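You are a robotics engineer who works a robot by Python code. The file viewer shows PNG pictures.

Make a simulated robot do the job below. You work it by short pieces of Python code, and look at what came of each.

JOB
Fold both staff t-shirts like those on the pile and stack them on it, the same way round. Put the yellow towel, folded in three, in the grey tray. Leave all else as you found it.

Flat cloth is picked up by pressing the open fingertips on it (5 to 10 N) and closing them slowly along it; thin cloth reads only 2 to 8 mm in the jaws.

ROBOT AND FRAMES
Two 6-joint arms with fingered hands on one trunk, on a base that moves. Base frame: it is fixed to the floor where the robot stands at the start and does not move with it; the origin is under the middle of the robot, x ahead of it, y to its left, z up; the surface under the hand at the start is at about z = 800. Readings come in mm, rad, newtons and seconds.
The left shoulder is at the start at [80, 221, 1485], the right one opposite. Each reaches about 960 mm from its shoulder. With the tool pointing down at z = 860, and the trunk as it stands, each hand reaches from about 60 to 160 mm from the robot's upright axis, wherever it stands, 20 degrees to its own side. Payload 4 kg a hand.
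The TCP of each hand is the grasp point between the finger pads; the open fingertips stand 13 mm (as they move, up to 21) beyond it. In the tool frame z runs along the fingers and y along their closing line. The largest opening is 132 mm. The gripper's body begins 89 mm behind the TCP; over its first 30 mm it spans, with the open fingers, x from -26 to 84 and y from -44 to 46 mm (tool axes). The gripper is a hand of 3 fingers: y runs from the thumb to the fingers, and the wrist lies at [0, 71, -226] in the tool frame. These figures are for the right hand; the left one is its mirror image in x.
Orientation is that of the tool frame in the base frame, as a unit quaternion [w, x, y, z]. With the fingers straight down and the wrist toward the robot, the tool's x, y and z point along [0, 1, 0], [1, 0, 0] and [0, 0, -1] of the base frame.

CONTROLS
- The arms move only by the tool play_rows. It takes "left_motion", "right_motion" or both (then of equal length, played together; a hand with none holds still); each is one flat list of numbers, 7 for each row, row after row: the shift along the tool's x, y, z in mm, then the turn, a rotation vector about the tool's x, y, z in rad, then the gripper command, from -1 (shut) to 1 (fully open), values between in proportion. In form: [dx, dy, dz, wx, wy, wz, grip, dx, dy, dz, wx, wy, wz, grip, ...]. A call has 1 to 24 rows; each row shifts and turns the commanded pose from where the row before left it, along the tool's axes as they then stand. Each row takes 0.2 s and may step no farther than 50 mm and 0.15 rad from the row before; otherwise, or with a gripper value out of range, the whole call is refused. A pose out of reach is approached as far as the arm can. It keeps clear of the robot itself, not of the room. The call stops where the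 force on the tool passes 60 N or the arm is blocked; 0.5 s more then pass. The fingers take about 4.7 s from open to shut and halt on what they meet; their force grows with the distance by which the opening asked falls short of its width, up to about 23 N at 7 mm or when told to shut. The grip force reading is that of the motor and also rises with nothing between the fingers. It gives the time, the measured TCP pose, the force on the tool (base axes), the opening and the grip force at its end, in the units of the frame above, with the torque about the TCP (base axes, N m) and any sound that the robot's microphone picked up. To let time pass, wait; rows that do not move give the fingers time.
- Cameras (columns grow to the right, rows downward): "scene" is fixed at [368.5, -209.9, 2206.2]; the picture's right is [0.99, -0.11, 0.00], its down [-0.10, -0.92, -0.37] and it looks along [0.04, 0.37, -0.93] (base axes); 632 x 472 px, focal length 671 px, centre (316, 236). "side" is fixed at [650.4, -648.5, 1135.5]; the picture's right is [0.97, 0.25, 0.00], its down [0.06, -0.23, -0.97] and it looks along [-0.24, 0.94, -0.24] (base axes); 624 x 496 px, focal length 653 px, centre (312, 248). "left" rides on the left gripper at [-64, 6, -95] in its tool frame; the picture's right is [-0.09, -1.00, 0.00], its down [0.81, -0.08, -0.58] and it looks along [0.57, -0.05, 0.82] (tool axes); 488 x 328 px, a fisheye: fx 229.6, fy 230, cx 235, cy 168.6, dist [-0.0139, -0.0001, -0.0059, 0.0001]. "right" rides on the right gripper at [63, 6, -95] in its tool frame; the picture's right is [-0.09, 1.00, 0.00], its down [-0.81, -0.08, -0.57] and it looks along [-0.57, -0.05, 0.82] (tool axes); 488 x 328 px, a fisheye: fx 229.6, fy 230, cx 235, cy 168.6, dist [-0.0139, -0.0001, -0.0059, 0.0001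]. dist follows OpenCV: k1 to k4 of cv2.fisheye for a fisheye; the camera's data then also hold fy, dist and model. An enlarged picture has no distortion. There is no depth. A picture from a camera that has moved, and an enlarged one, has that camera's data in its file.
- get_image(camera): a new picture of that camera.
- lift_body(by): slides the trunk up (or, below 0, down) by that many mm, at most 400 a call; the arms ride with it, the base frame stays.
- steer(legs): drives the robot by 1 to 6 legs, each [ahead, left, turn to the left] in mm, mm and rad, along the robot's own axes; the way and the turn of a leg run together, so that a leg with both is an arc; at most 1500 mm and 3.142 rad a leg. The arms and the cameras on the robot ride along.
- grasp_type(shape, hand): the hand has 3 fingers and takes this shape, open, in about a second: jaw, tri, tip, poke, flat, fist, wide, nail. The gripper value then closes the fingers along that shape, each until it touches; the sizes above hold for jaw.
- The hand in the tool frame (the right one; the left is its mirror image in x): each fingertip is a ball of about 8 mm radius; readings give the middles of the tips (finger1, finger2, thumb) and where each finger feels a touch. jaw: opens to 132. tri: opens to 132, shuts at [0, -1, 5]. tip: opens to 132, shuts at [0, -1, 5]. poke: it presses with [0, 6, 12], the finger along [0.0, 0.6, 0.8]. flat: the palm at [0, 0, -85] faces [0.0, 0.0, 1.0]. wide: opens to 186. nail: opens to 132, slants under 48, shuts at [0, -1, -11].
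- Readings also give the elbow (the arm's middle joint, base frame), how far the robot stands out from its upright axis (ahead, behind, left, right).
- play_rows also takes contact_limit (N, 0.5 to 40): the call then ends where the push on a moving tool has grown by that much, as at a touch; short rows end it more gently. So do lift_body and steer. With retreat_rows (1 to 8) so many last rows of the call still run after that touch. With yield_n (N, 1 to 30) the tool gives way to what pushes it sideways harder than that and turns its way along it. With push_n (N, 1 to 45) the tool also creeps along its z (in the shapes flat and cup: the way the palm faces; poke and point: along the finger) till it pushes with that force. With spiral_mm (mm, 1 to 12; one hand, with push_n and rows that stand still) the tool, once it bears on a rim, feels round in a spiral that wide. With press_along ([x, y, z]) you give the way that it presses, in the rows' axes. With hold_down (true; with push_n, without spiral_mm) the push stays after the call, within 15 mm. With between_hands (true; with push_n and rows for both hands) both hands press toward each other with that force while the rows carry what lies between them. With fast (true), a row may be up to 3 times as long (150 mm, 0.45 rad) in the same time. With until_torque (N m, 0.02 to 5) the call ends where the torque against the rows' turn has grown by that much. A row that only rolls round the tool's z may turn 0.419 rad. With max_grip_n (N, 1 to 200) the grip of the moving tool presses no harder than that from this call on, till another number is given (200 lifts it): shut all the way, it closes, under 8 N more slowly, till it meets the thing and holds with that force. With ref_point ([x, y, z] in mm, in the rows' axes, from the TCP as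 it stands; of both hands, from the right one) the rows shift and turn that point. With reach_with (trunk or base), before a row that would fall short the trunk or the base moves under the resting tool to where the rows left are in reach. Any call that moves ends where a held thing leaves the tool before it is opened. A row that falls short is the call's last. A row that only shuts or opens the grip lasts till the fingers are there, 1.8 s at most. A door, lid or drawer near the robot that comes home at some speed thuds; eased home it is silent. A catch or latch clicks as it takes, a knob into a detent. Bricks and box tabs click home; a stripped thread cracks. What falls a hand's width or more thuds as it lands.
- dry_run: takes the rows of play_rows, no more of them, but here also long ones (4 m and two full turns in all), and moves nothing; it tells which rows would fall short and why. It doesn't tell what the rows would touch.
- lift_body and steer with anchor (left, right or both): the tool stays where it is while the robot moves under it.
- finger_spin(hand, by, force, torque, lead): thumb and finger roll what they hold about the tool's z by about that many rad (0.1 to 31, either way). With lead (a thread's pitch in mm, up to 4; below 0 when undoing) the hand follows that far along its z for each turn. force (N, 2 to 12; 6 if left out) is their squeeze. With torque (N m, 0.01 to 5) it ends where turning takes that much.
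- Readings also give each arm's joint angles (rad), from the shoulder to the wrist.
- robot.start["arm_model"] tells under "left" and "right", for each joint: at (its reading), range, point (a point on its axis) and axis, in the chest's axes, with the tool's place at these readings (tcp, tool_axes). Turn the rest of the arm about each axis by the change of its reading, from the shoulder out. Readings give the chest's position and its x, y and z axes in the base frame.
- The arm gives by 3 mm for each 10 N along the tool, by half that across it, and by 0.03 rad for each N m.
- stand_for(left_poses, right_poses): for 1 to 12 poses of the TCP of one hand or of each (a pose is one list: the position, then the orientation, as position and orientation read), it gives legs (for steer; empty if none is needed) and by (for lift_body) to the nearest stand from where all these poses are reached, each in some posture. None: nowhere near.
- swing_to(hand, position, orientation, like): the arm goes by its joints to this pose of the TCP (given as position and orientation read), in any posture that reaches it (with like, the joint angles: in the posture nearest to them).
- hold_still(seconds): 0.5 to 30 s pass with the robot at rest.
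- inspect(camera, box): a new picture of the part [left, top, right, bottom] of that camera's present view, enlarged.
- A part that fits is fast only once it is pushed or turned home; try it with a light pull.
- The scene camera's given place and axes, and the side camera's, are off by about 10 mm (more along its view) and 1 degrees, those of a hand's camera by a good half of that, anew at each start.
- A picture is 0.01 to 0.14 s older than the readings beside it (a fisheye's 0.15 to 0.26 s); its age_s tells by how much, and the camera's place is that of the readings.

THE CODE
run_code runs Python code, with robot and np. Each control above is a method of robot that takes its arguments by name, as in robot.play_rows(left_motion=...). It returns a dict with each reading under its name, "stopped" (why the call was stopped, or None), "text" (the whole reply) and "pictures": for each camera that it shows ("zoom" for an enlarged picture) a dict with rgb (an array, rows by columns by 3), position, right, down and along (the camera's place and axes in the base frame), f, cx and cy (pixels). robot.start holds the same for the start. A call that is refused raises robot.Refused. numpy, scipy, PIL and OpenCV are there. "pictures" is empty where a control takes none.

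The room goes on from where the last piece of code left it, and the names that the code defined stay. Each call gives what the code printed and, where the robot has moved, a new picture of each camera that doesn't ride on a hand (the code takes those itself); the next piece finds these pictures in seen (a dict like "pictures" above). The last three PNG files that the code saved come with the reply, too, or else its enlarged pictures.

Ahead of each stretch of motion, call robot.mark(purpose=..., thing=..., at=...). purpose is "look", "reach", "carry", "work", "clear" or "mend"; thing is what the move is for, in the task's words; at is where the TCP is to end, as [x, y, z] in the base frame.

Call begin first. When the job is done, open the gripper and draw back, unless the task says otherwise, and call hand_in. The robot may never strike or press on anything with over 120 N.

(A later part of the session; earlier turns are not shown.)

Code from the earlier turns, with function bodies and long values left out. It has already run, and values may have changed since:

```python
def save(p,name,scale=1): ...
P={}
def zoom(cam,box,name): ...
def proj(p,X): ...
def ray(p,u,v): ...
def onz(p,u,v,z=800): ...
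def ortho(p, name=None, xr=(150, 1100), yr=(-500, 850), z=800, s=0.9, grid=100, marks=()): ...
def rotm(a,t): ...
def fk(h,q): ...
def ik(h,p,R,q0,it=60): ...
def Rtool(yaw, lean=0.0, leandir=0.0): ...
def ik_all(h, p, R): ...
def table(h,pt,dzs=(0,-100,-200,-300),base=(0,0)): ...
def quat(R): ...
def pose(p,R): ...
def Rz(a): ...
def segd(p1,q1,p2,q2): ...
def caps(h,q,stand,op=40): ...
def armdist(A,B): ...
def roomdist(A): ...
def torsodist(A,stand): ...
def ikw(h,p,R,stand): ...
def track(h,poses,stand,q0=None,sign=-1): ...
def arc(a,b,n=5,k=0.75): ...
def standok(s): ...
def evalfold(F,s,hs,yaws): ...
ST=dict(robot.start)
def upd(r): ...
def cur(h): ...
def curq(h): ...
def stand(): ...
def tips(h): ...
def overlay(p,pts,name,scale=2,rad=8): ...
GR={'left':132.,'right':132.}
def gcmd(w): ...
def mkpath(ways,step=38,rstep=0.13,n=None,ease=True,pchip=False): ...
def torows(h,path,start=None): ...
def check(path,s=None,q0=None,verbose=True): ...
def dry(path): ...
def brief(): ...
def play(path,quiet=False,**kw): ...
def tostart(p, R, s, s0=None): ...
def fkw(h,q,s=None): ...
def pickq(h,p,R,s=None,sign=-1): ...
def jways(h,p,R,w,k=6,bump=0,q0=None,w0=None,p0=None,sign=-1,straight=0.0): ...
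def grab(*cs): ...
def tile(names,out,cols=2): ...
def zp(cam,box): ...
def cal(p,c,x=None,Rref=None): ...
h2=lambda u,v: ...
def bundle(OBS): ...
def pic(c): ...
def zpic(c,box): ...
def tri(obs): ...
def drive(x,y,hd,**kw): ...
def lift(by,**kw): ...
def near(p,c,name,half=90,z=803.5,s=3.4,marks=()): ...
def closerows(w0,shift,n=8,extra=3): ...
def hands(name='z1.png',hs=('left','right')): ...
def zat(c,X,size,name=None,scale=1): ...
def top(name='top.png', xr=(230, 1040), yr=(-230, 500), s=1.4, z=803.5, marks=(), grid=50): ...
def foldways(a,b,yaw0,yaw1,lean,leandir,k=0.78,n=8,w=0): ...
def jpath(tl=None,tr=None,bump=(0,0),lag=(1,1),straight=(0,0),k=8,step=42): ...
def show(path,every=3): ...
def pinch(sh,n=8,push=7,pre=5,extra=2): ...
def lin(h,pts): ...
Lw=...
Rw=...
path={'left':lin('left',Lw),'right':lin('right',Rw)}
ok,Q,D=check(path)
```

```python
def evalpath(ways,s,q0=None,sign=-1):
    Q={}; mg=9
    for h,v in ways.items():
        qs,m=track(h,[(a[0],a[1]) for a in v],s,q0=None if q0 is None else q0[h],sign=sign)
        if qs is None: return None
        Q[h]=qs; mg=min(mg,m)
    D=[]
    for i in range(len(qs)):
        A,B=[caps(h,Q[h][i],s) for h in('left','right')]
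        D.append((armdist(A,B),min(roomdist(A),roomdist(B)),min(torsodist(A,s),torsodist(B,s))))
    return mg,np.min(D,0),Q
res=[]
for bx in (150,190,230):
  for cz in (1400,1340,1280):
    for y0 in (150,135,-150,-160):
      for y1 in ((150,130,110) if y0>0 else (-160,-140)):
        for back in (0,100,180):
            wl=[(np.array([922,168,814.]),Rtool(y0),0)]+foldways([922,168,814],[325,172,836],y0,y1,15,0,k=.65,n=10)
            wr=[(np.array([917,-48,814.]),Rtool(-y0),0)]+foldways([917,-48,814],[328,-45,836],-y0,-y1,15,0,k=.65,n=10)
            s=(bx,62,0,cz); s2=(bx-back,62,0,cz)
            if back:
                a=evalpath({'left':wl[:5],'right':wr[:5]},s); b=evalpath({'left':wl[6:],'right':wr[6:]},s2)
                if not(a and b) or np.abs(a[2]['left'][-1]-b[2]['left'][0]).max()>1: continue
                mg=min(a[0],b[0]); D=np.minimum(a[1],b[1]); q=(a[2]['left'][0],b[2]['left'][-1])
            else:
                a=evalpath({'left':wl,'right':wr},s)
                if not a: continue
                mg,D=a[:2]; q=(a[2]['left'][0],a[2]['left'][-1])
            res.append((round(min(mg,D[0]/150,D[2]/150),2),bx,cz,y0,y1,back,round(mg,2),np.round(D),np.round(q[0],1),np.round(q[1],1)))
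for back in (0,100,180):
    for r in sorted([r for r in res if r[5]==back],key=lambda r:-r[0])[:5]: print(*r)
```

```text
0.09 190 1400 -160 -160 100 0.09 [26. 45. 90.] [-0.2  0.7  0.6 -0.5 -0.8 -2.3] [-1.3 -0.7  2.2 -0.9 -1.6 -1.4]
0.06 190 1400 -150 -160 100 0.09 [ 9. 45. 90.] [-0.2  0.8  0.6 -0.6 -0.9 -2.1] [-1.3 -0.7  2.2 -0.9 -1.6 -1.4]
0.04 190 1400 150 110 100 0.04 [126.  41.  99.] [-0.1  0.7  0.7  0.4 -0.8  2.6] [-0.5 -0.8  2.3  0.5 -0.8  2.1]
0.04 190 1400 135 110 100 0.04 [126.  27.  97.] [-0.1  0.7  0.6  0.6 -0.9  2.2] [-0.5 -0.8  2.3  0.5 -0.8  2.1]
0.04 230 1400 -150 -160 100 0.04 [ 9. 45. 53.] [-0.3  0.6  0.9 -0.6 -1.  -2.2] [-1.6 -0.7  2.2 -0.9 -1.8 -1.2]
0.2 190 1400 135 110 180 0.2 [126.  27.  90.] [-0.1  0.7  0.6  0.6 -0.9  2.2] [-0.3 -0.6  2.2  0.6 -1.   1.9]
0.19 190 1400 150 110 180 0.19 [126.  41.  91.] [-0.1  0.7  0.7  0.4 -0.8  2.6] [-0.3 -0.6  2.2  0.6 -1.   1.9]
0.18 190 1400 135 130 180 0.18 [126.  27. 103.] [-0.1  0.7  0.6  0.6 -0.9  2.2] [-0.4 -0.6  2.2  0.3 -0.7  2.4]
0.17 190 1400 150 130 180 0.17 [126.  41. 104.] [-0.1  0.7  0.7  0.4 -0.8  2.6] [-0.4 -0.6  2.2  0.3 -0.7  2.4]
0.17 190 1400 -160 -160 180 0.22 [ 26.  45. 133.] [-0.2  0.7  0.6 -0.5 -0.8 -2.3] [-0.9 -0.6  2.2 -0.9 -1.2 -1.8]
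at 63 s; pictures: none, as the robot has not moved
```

```python
S3=(205,62,0,stand()[3])
pl,Rl=tostart([920,163,868],Rtool(160),S3); pr,Rr=tostart([915,-43,868],Rtool(-160),S3)
path=jpath((pl,Rl,30),(pr,Rr,30),bump=(30,15),straight=(.0,.5),lag=(1.2,.8),step=46)
ok,Q,D=check(path); dry(path); show(path)
print(evalpath({'left':[([941,163,815],Rtool(160))],'right':[([936,-43,815],Rtool(-160))]},S3))
```

```text
left rows 14 margin 0.08 jump 0.11 bad [] q [-0.17  0.57  1.07  0.14 -0.96  2.92]
right rows 14 margin 0.09 jump 0.12 bad [] q [-0.16  0.55  1.11  0.15 -0.98  2.91]
clear arm/room/torso [ 81. 138. 130.] at [10  6  0]
dry: every row is in reach
left [[352, 89, 859], [440, 116, 854], [537, 159, 848], [635, 221, 853], [723, 301, 866]]
right [[772, 181, 865], [780, 157, 875], [788, 141, 879], [795, 129, 877], [801, 121, 870]]
(np.float64(0.14528776323132853), array([109.93686314,  25.74665306, 255.26157521]), {'left': [array([-0.16025693,  0.6924382 ,  0.70431474,  0.18583748, -0.71950321,
        2.85668224])], 'right': [array([-0.15462239,  0.6630696 ,  0.75840697,  0.18396727, -0.74497178,
        2.85577605])]})
at 63 s; pictures: scene, side
```

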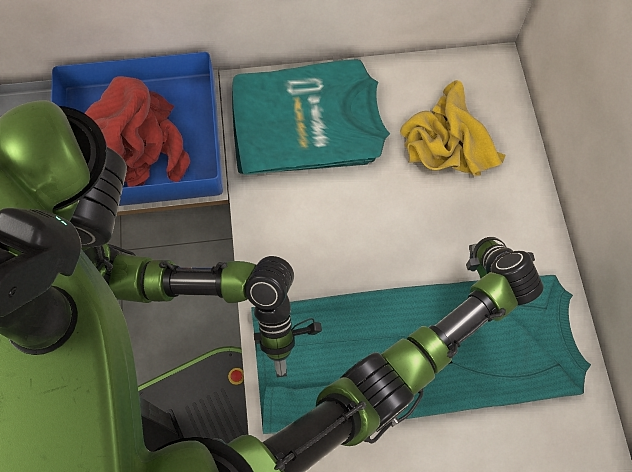

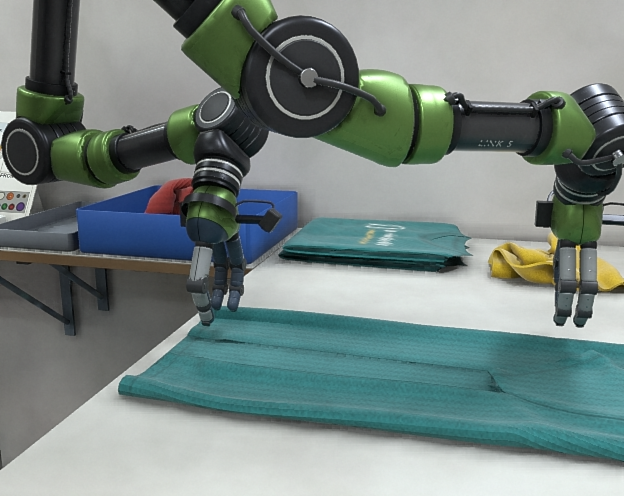

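```python
path=jpath((pl,Rl,30),(pr,Rr,30),bump=(45,15),straight=(.0,.5),lag=(1.2,.8),step=46)
robot.mark(purpose='reach',thing='teal t-shirt, shoulders',at=[940,163,820])
play(path,quiet=True); drive(*S3[:3])
P['left'],P['right']=pic('left'),pic('right')
near(P['left'],(930,150),'a.png',marks=tips('left'),z=806); near(P['right'],(930,-30),'b.png',marks=tips('right'),z=806); tile(['a.png','b.png'],'z1.png')
```

```text
left [917.1, 166.3, 869.8] F [-0.4, -0.9, 0.2] w 30.2 gf 0.0 tipz [856.3 856.5 858.6]
right [913.2, -41.0, 868.3] F [-0.8, 0.9, 0.0] w 29.5 gf 0.1 tipz [855.5 855.5 856. ]
t 68.2 stand [2.0580e+02 6.1600e+01 2.0000e-03 1.3994e+03] stopped None
at 68 s; pictures: scene, side, z1.png
```

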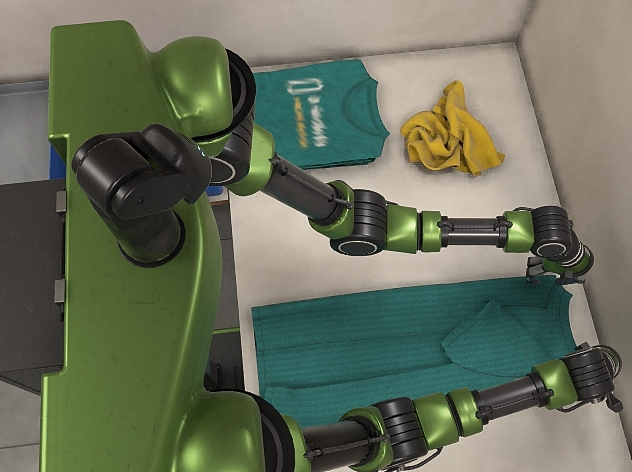

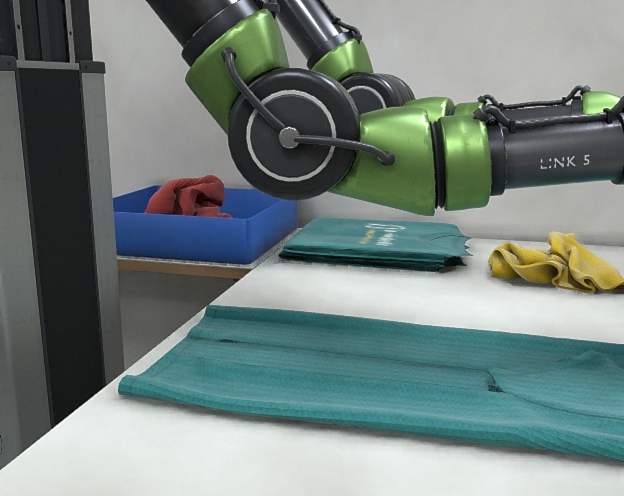

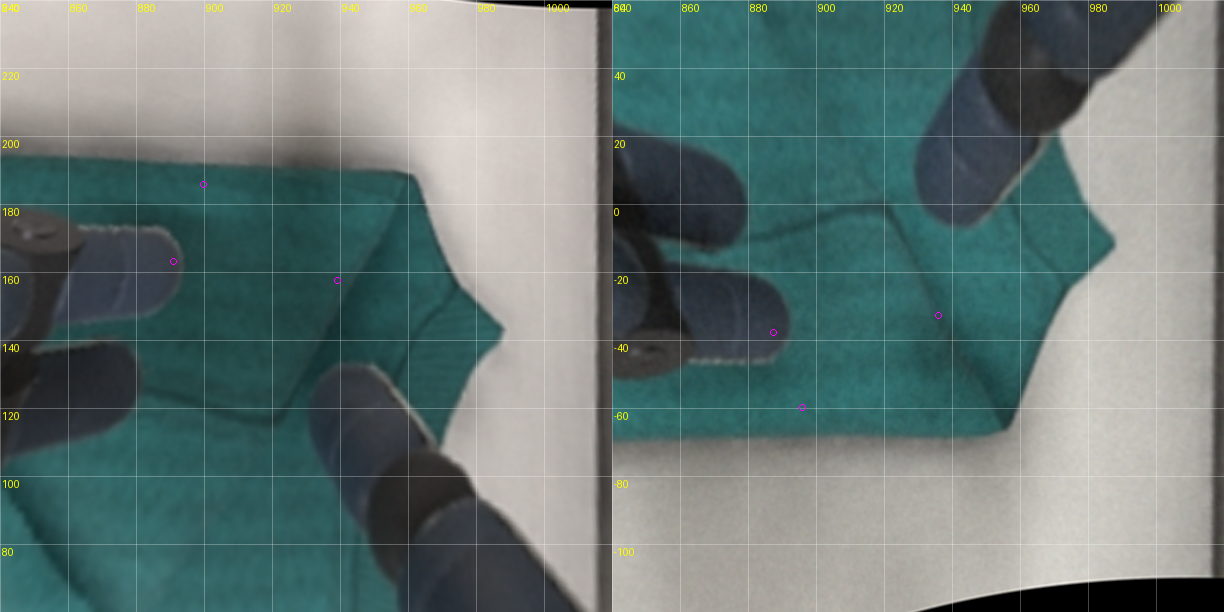

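```python
WALLX=1015
path=mkpath({'left':[([940,162,823],Rtool(160),30)],'right':[([936,-41,823],Rtool(-160),30)]},n=4); check(path); play(path,quiet=True)
robot.mark(purpose='work',thing='teal t-shirt, pinch shoulders',at=[928,166,815])
pinch({'left':13,'right':13}); hands()
near(P['left'],(930,150),'a.png',marks=tips('left'),z=806); near(P['right'],(930,-30),'b.png',marks=tips('right'),z=806); tile(['a.png','b.png'],'z2.png')
```

```text
left rows 4 margin 0.09 jump 0.12 bad [] q [-0.16  0.68  0.76  0.18 -0.76  2.87]
right rows 4 margin 0.09 jump 0.11 bad [] q [-0.16  0.65  0.81  0.17 -0.78  2.87]
clear arm/room/torso [107.  30. 246.] at [3 3 0]
touch {'left': ([803.7, 803.9, 805.8], 4.9), 'right': ([805.1, 805.1, 805.5], 5.1)}
left [930.5, 166.1, 813.7] F [1.7, -1.7, 6.7] w 9.8 gf 23.0 tipz [803.4 803.7 806.1]
right [925.3, -45.1, 814.2] F [0.5, 1.0, 7.7] w 5.0 gf 23.1 tipz [805.4 803.7 806.8]
t 73.4 stand [2.0580e+02 6.1600e+01 2.0000e-03 1.3995e+03] stopped None
at 73 s; pictures: scene, side, z1.png, z2.png
```

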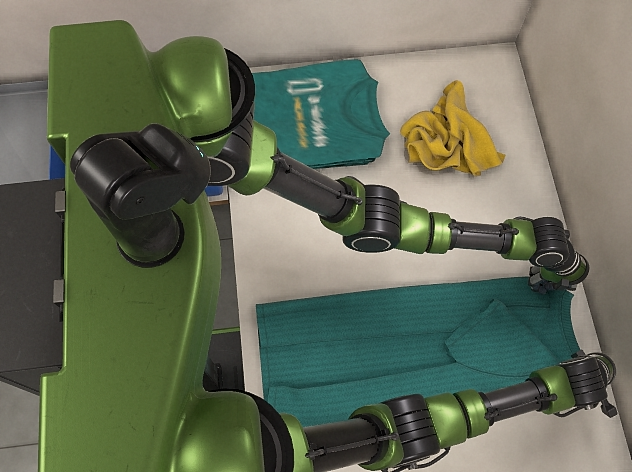

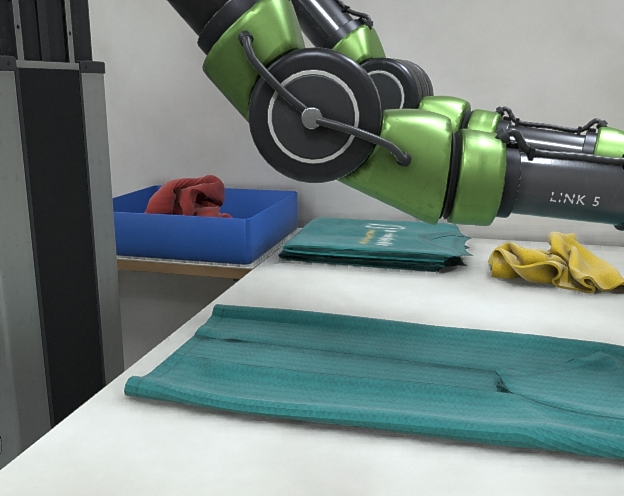

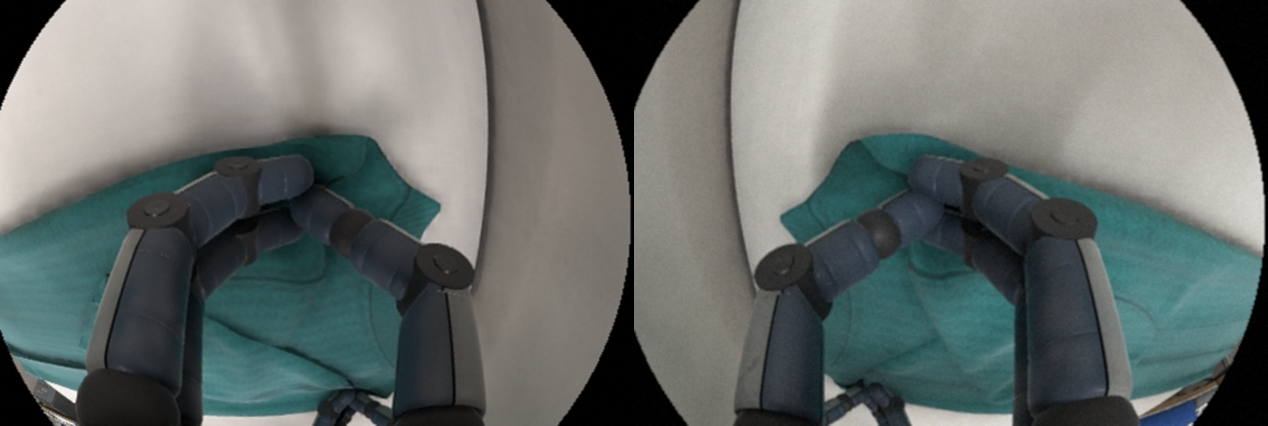

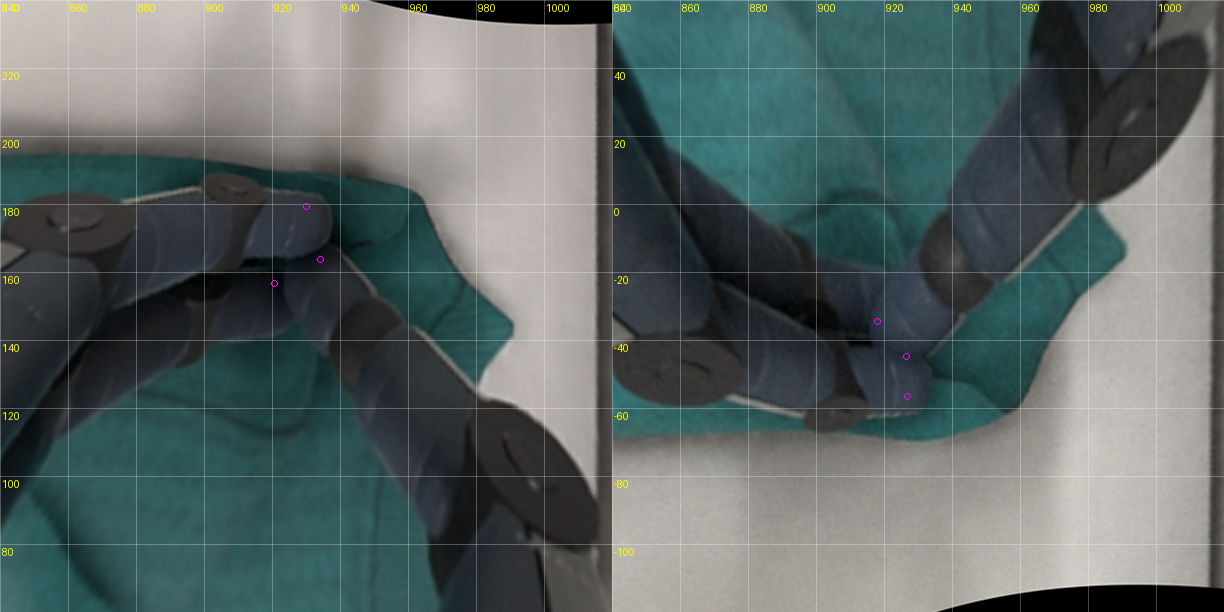

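```python
robot.mark(purpose='work',thing='teal t-shirt, fold collar end to the hem',at=[335,170,836])
(pL,RL),(pR,RR)=cur('left'),cur('right')
path=mkpath({'left':[(pL+[-4,0,18],Rtool(159),0),(pL+[-22,1,52],Rtool(156),0)],'right':[(pR+[-4,0,18],Rtool(-159),0),(pR+[-22,-1,52],Rtool(-156),0)]},step=16); check(path); play(path)
hands(); zat('scene',[920,60,840],380,'z2.png',1.6)
```

```text
left rows 6 margin 0.14 jump 0.07 bad [] q [-0.16  0.53  1.13  0.2  -1.    2.83]
right rows 6 margin 0.14 jump 0.07 bad [] q [-0.15  0.51  1.17  0.2  -1.01  2.83]
clear arm/room/torso [117.  41. 243.] at [0 0 5]
STOPPED stopped in row 6 (left hand): the held thing left the tool; the commanded pose is now the measured one
left [906.6, 167.5, 862.0] F [-0.1, -0.9, -0.1] w 0.0 gf 3.5 tipz [848.6 850.2 852.1]
right [901.9, -46.5, 862.2] F [-0.2, -0.1, -0.4] w 3.3 gf 22.8 tipz [852.  852.5 855. ]
t 75.3 stand [2.0580e+02 6.1600e+01 2.0000e-03 1.3994e+03] stopped stopped in row 6 (left hand): the held thing left the tool; the commanded pose is now the measured one
at 76 s; pictures: scene, side, z1.png, z2.png
```

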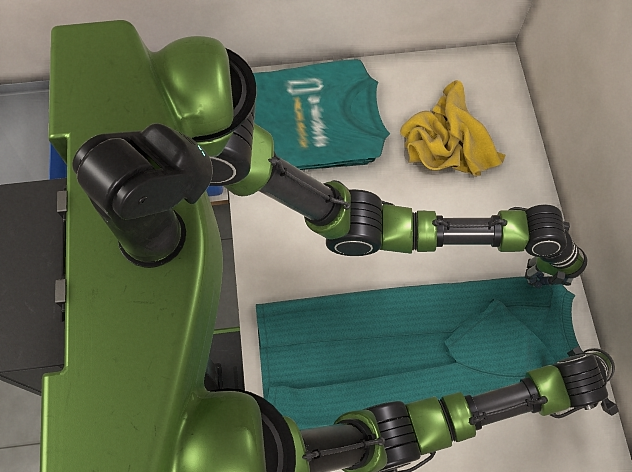

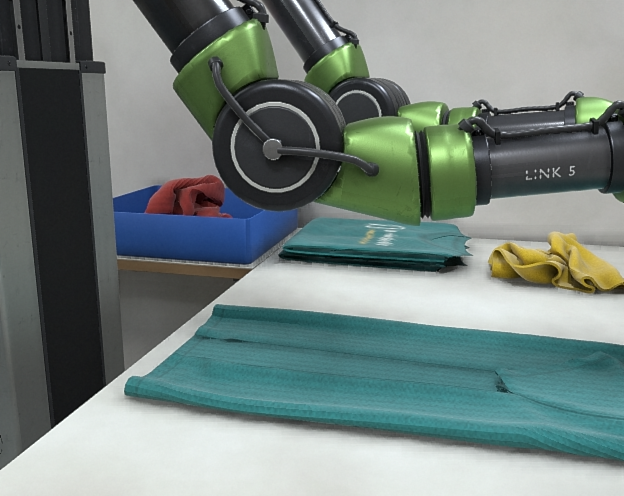

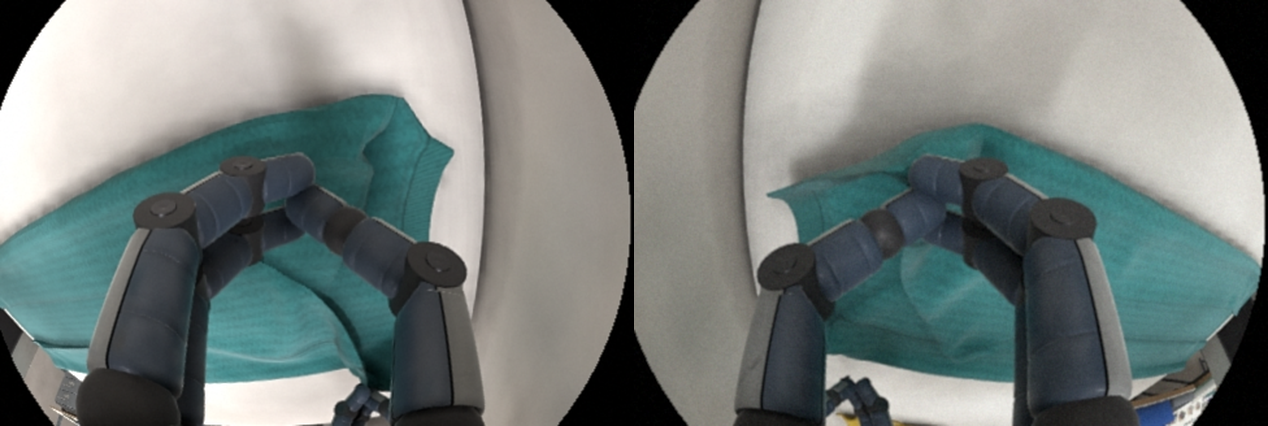

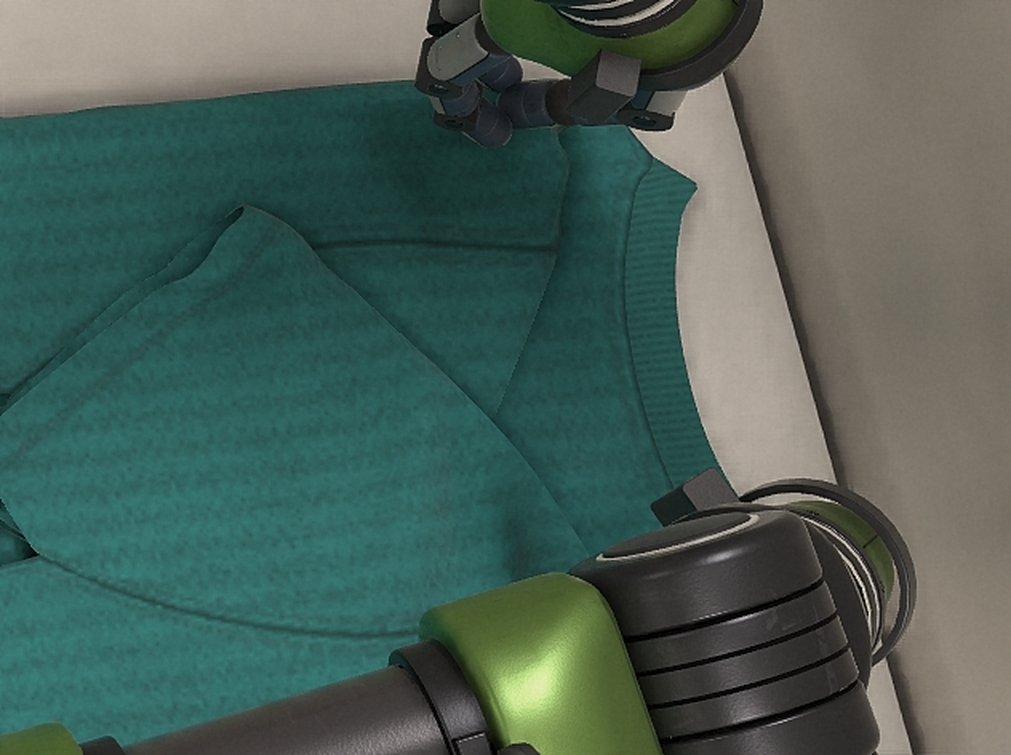

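```python
robot.mark(purpose='mend',thing='teal t-shirt, shoulders',at=[932,-43,835])
RLt,RRt=Rtool(160,5,160),Rtool(-160,5,-160)
path=mkpath({'left':[([915,165,855],Rtool(158),20),([925,164,848],Rtool(160,3,160),36)],'right':[([921,-45,834],Rtool(-159),0),([928,-45,821],Rtool(-160),0)]},step=18); check(path); play(path,quiet=True)
path={'left':lin('left',[([927,164,846],RLt,36)]*5),'right':lin('right',[([928,-45,821],Rtool(-160),14),([928,-45,822],Rtool(-160),26),([928,-45,826],Rtool(-160,2,-160),36),([927,-44,836],Rtool(-160,4,-160),36),([925,-43,846],RRt,36)])}
check(path); play(path)
P['left'],P['right']=pic('left'),pic('right')
near(P['left'],(930,150),'a.png',marks=tips('left'),z=806); near(P['right'],(930,-30),'b.png',marks=tips('right'),z=806); tile(['a.png','b.png'],'z1.png')
```

```text
left rows 5 margin 0.09 jump 0.09 bad [] q [-0.17  0.64  0.91  0.14 -0.92  2.91]
right rows 5 margin 0.13 jump 0.08 bad [] q [-0.15  0.61  0.86  0.17 -0.8   2.87]
clear arm/room/torso [111.  38. 243.] at [4 4 0]
left rows 5 margin 0.09 jump 0.12 bad [] q [-0.17  0.68  0.84  0.13 -0.92  2.91]
right rows 5 margin 0.09 jump 0.05 bad [] q [-0.16  0.66  0.87  0.13 -0.93  2.91]
clear arm/room/torso [ 97.  32. 251.] at [4 0 1]
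left [927.5, 163.3, 845.5] F [-0.7, -0.9, 0.1] w 36.0 gf 0.0 tipz [834.5 835.3 831.7]
right [925.1, -43.7, 845.7] F [-0.2, 0.6, -0.4] w 36.0 gf 0.1 tipz [835.3 835.8 830.8]
t 78.6 stand [2.0580e+02 6.1600e+01 2.0000e-03 1.3994e+03] stopped None
at 79 s; pictures: scene, side, z1.png
```

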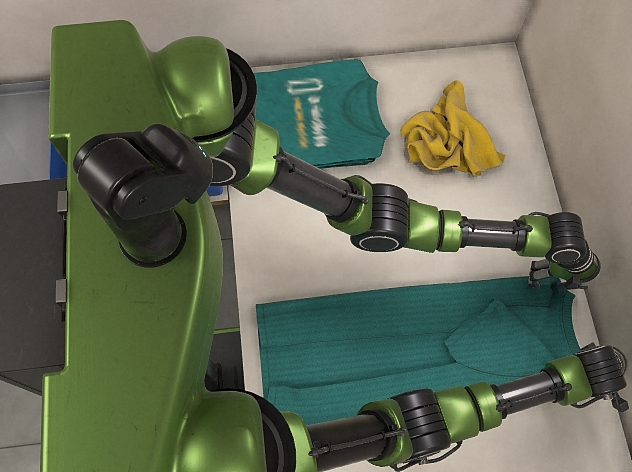

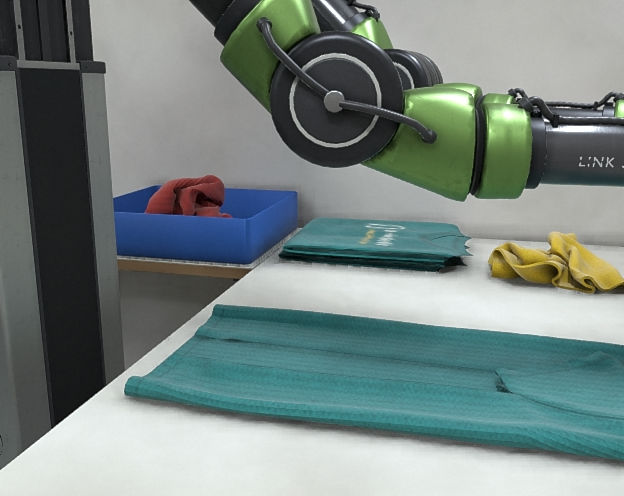

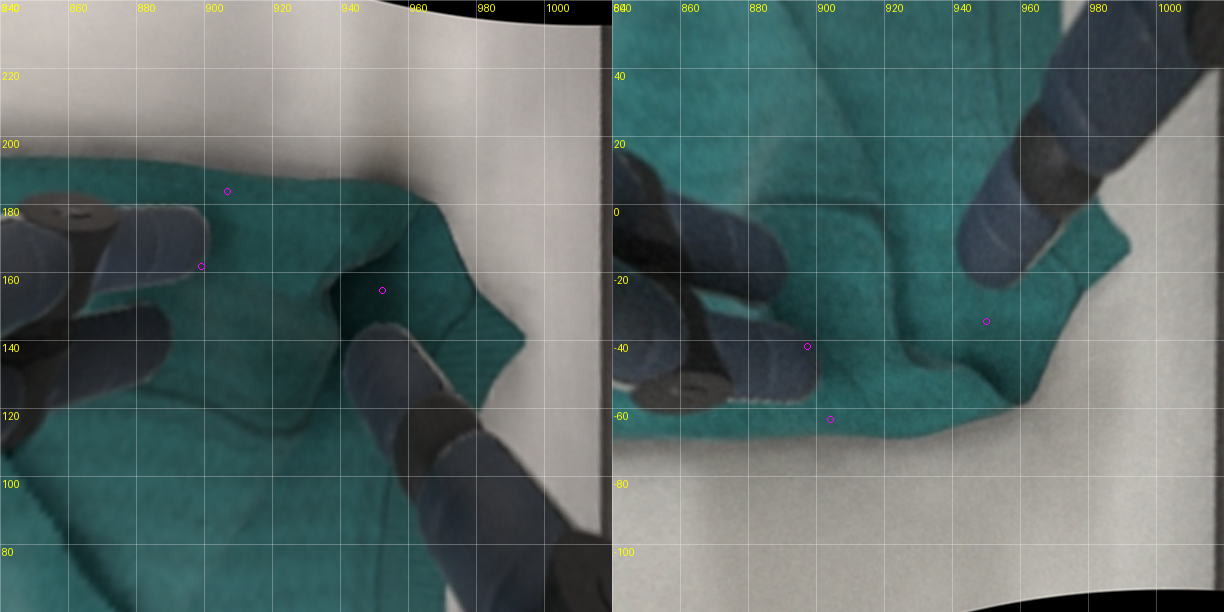

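```python
def press(hs,push=8,pre=7):
    upd(robot.play_rows(**{h+'_motion':[0,0,0,0,0,0,gcmd(GR[h])]*pre for h in hs},push_n=push))
    print('touch',{h:(np.round(tips(h)[:,2]-8,1).tolist(),ST[h+'_force'][2]) for h in hs})
def shut(sh,n=8,push=8,extra=2):
    rows={}
    for h,s in sh.items():
        w0=GR[h]; rr=[]; d=cur(h)[1][:,1].copy(); d[2]=0; d=cur(h)[1].T@(d/np.linalg.norm(d))*s/n
        for i in range(n+1): rr+=([float(v) for v in d] if i<n else [0,0,0])+[0,0,0,gcmd(w0*(1-i/n))]
        rows[h+'_motion']=rr+[0,0,0,0,0,0,-1]*extra; GR[h]=0
    r=upd(robot.play_rows(**rows,push_n=push)); brief(); return r
path=mkpath({'left':[([938,160,821],RLt,36)],'right':[([935,-41,821],RRt,36)]},n=3); check(path); play(path,quiet=True)
press(('left','right'),9,7)
if max(tips('left')[2,2],tips('right')[2,2])-8<804:
    shut({'left':16,'right':16},n=9,push=9)
hands()
near(P['left'],(930,150),'a.png',marks=tips('left'),z=806); near(P['right'],(930,-30),'b.png',marks=tips('right'),z=806); tile(['a.png','b.png'],'z2.png')
```

```text
left rows 3 margin 0.10 jump 0.11 bad [] q [-0.17  0.77  0.59  0.15 -0.77  2.89]
right rows 3 margin 0.10 jump 0.11 bad [] q [-0.16  0.74  0.65  0.15 -0.8   2.89]
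clear arm/room/torso [ 91.  21. 256.] at [2 2 0]
touch {'left': ([806.0, 805.8, 803.3], 10.4), 'right': ([807.1, 805.6, 803.7], 9.3)}
left [923.1, 165.3, 814.1] F [3.0, -2.6, 9.1] w 11.6 gf 22.7 tipz [805.  803.8 805. ]
right [921.8, -44.9, 814.6] F [2.0, 3.0, 8.8] w 10.8 gf 23.1 tipz [804.9 804.4 805.8]
t 85.3 stand [2.0580e+02 6.1600e+01 2.0000e-03 1.3995e+03] stopped None
at 86 s; pictures: scene, side, z1.png, z2.png
```

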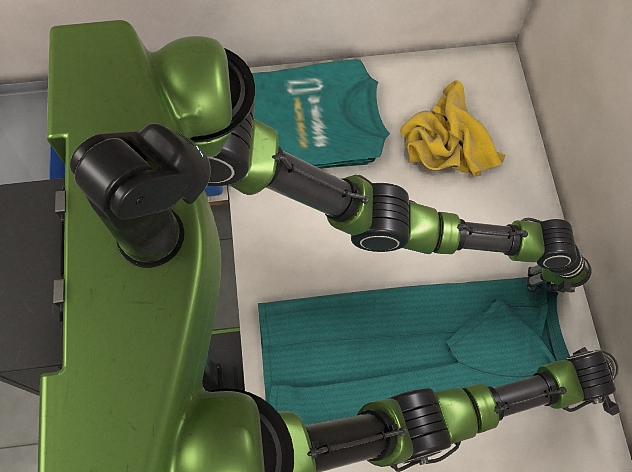

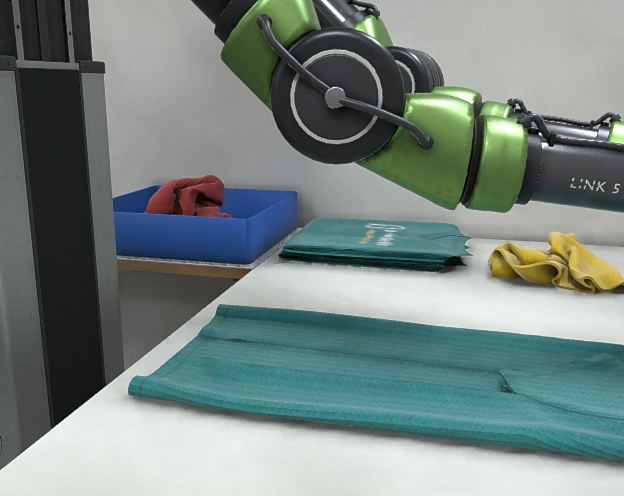

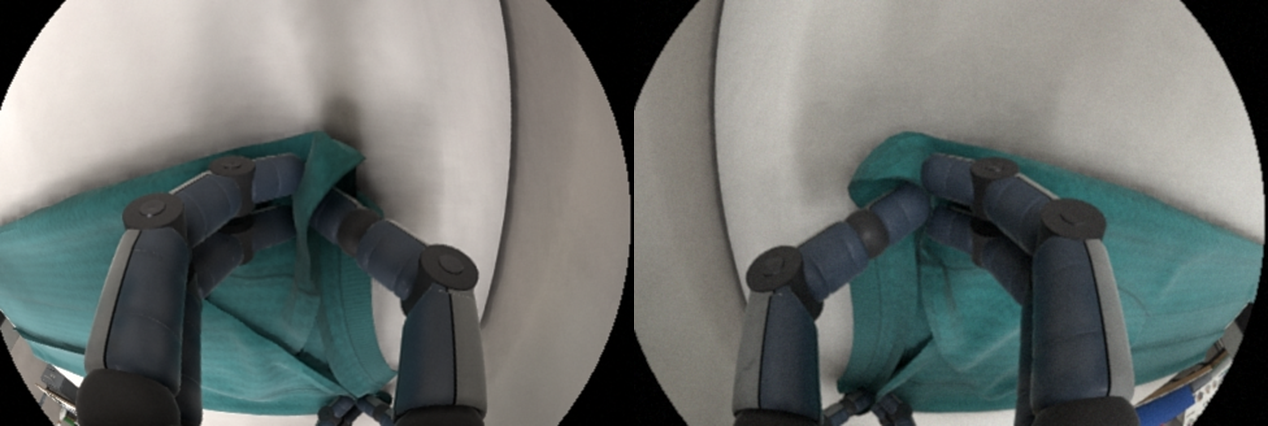

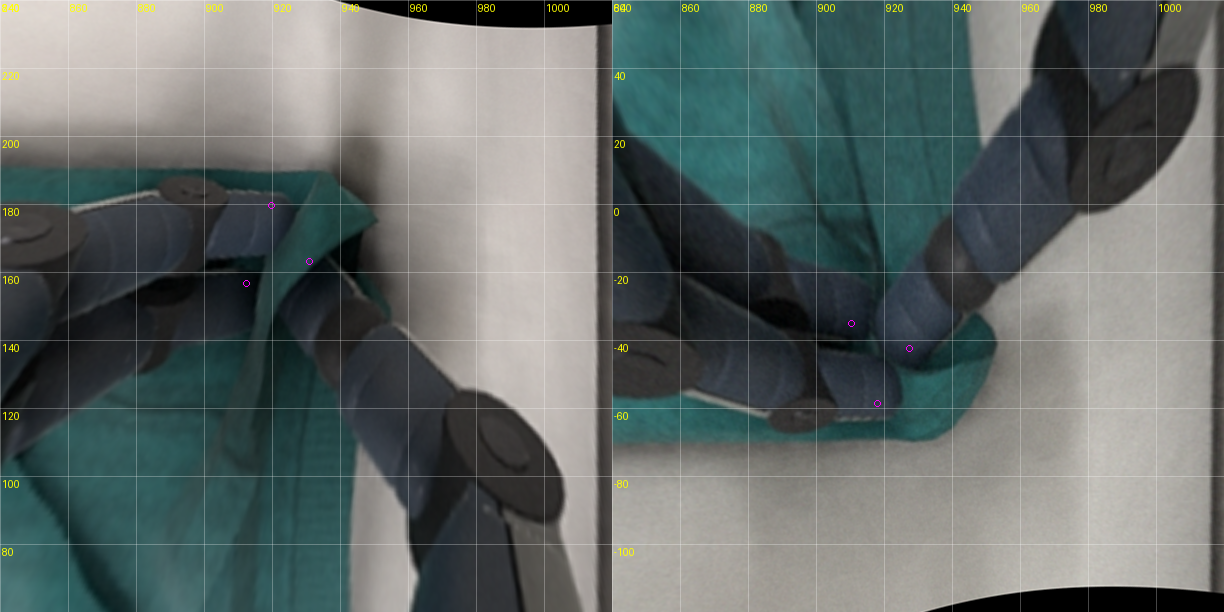

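```python
robot.mark(purpose='work',thing='teal t-shirt, fold collar end to the hem',at=[357,170,838])
def pairways(pts):
    # pts: (x,z,yL,yR,yaw,lean)
    return {'left':[([x,yl,z],Rtool(yaw,lean,0),0) for x,z,yl,yr,yaw,lean in pts],'right':[([x,yr,z],Rtool(-yaw,lean,0),0) for x,z,yl,yr,yaw,lean in pts]}
path=mkpath(pairways([(914,845,165,-45,159,-2),(885,910,166,-44,156,2),(830,975,167,-44,152,6),(750,1015,168,-43,150,8)]),step=30)
ok,Q,D=check(path)
if ok: play(path); hands()
```

```text
left rows 11 margin 0.11 jump 0.18 bad [] q [-0.21  0.16  2.11  0.18 -1.47  2.86]
right rows 11 margin 0.12 jump 0.17 bad [] q [-0.21  0.16  2.12  0.18 -1.48  2.86]
clear arm/room/torso [107.  42. 207.] at [ 0  0 10]
left [748.5, 167.6, 1011.0] F [0.1, -0.4, -0.2] w 10.4 gf 22.8 tipz [1000.3  998.6 1003.3]
right [748.4, -45.0, 1010.8] F [0.2, 0.0, -1.3] w 7.4 gf 23.2 tipz [ 999.9  998.4 1003.4]
t 88.6 stand [2.0580e+02 6.1600e+01 2.0000e-03 1.3994e+03] stopped None
at 89 s; pictures: scene, side, z1.png
```

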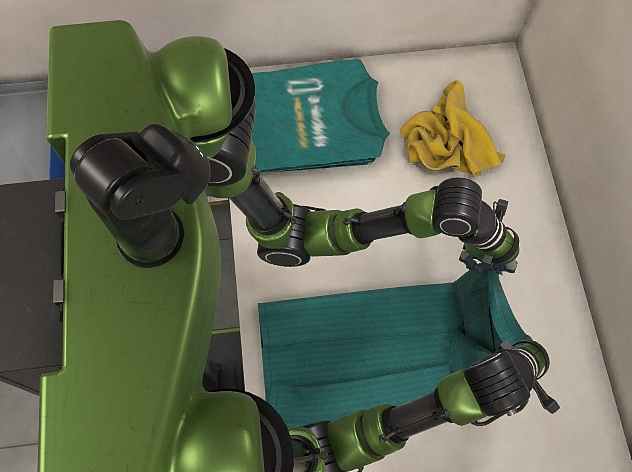

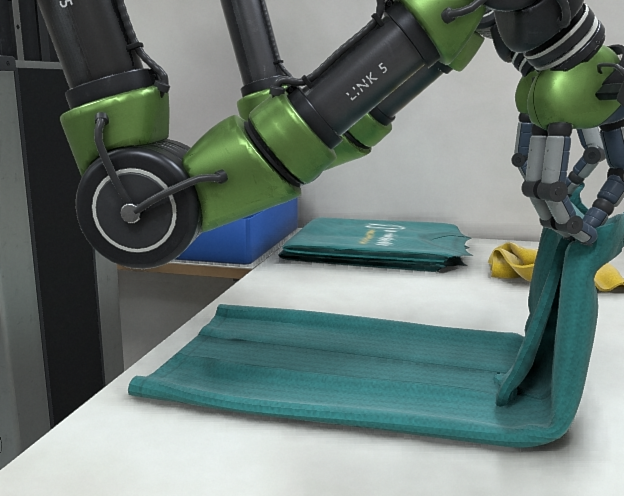

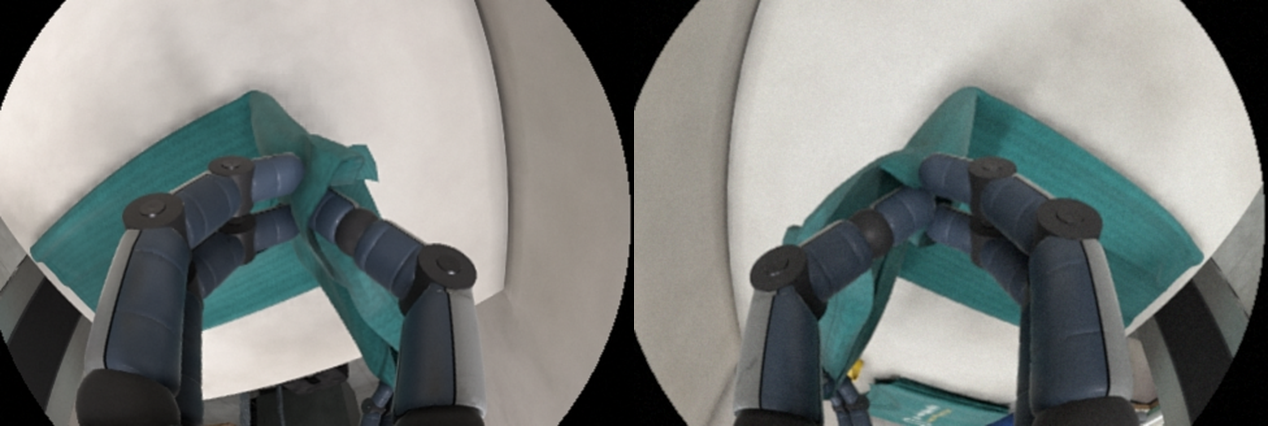

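```python
drive(-15,62,0)
path=mkpath(pairways([(470,975,169,-42,146,10),(405,905,170,-41,142,12),(366,855,170,-40,140,14),(357,838,170,-40,140,15)]),step=34)
ok,Q,D=check(path)
if ok: play(path); hands(); top(s=1.4,xr=(230,800),yr=(-180,320),z=815)
```

```text
left [528.4, 167.5, 1011.1] F [-0.2, -0.8, 0.1] w 10.3 gf 23.2 tipz [1000.4  998.7 1003.4]
right [528.3, -45.7, 1011.1] F [0.5, -0.3, -0.7] w 7.4 gf 23.3 tipz [1000.2  998.6 1003.7]
t 91.9 stand [-1.3600e+01  6.2500e+01  1.0000e-03  1.3994e+03] stopped None
left rows 9 margin 0.15 jump 0.12 bad [] q [-0.36 -0.51  2.15  0.22 -0.76  2.65]
right rows 9 margin 0.16 jump 0.12 bad [] q [-0.38 -0.51  2.15  0.2  -0.76  2.68]
clear arm/room/torso [121. 124. 104.] at [7 8 6]
left [357.6, 170.2, 837.7] F [-0.1, -1.1, 0.2] w 10.3 gf 23.2 tipz [827.7 823.6 830.6]
right [356.7, -40.4, 838.4] F [0.6, -0.8, 0.0] w 7.4 gf 23.2 tipz [828.2 824.1 831.3]
t 95.1 stand [-1.3600e+01  6.2500e+01  1.0000e-03  1.3994e+03] stopped None
at 97 s; pictures: scene, side, z1.png, top.png
```

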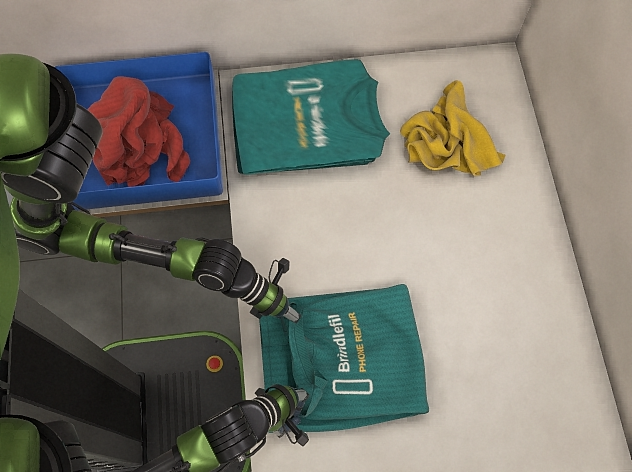

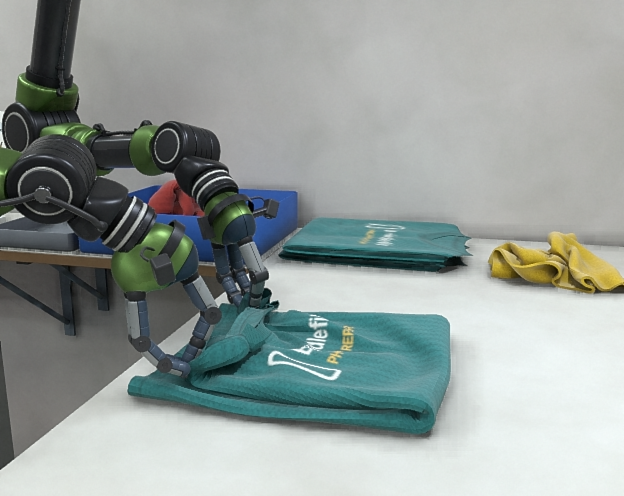

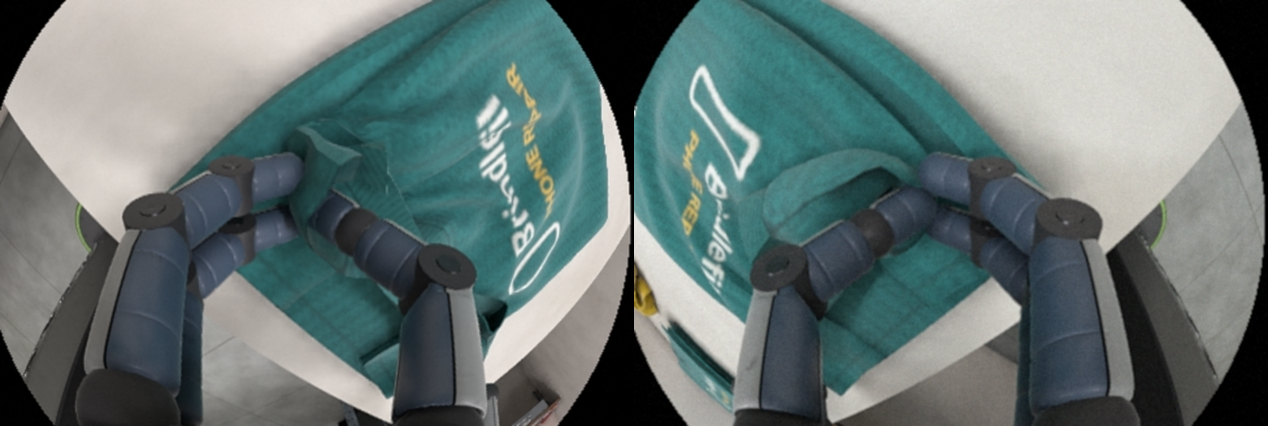

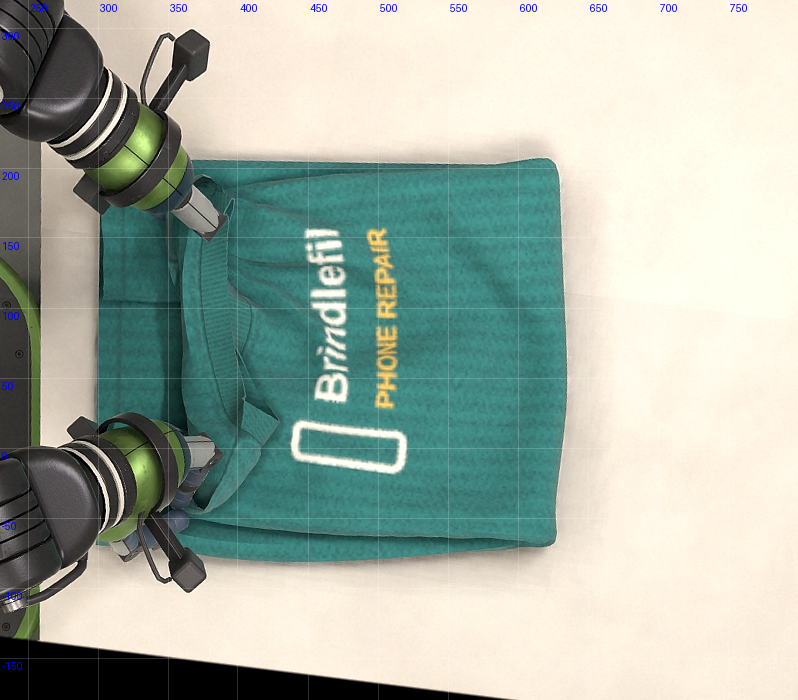

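```python
robot.mark(purpose='work',thing='teal t-shirt, lay the collar flat',at=[265,170,840])
def pr2(pts):
    return {'left':[(np.array([xl,yl,z],float),Rtool(yaw,lean,0),w) for xl,xr,z,yl,yr,yaw,lean,w in pts],'right':[(np.array([xr,yr,z],float),Rtool(-yaw,lean,0),w) for xl,xr,z,yl,yr,yaw,lean,w in pts]}
path=pr2([(350,349,837,171,-42,140,14,0),(349,348,837,171,-42,140,13,10),(349,348,839,171,-42,141,12,22),(352,352,844,170,-41,143,10,34),(360,363,850,169,-36,146,8,46),(371,382,852,167,-29,149,6,58),(381,399,848,165,-23,151,4,66),(383,403,839,165,-22,152,2,70),
          (372,388,836,165,-23,152,1,70),(350,360,836,166,-26,151,0,70),(326,332,836,167,-29,150,0,70),(302,305,835,168,-32,149,0,70),(280,280,835,168,-34,148,0,70),(262,260,839,168,-35,147,0,70),(256,254,862,168,-35,146,0,70)])
ok,Q,D=check(path)
if ok: play(path); top(s=1.6,xr=(230,700),yr=(-150,280),z=815); zat('side',[460,60,820],480,'z1.png',1.6)
```

```text
left rows 15 margin 0.00 jump 0.08 bad [12, 13, 14] q [-0.42 -0.51  2.21  0.1  -1.01  3.  ]
right rows 15 margin 0.00 jump 0.09 bad [8, 9, 10, 11, 12, 13, 14] q [-0.36 -0.25  2.03  0.08 -1.06  3.  ]
clear arm/room/torso [ 99. 123. 107.] at [7 0 3]
at 97 s; pictures: none, as the robot has not moved
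```

```python
path=pr2([(350,349,837,171,-42,140,14,0),(349,348,837,171,-42,140,13,10),(349,348,839,171,-42,140,12,22),(352,352,844,170,-41,140,10,34),(361,365,850,170,-37,141,8,46),(373,386,852,169,-31,141,6,58),(384,404,848,168,-26,141,4,66),(387,408,839,168,-25,141,2,70),
          (376,393,836,168,-26,139,1,70),(354,365,836,170,-30,137,0,70),(330,337,836,172,-35,134,0,70),(306,310,835,174,-39,131,0,70),(284,285,835,176,-42,128,0,70),(266,265,839,177,-44,125,0,70),(260,259,862,177,-44,123,0,70)])
ok,Q,D=check(path)
if ok: play(path); top(s=1.6,xr=(230,700),yr=(-150,280),z=815); zat('side',[460,60,820],480,'z1.png',1.6)
```

```text
left rows 15 margin 0.23 jump 0.07 bad [] q [-0.29 -0.6   2.33  0.46 -1.21  2.39]
right rows 15 margin 0.23 jump 0.08 bad [] q [-0.34 -0.59  2.33  0.44 -1.19  2.44]
clear arm/room/torso [105. 123.  97.] at [ 7  0 12]
left [260.0, 176.8, 861.8] F [-0.4, -0.4, -0.4] w 69.7 gf 0.0 tipz [849.3 849.  849.6]
right [258.7, -43.6, 861.5] F [-0.1, 0.3, -0.7] w 69.6 gf 0.0 tipz [847.1 847.6 849.2]
t 101.5 stand [-1.3600e+01  6.2500e+01  1.0000e-03  1.3994e+03] stopped None
at 102 s; pictures: scene, side, top.png, z1.png
```

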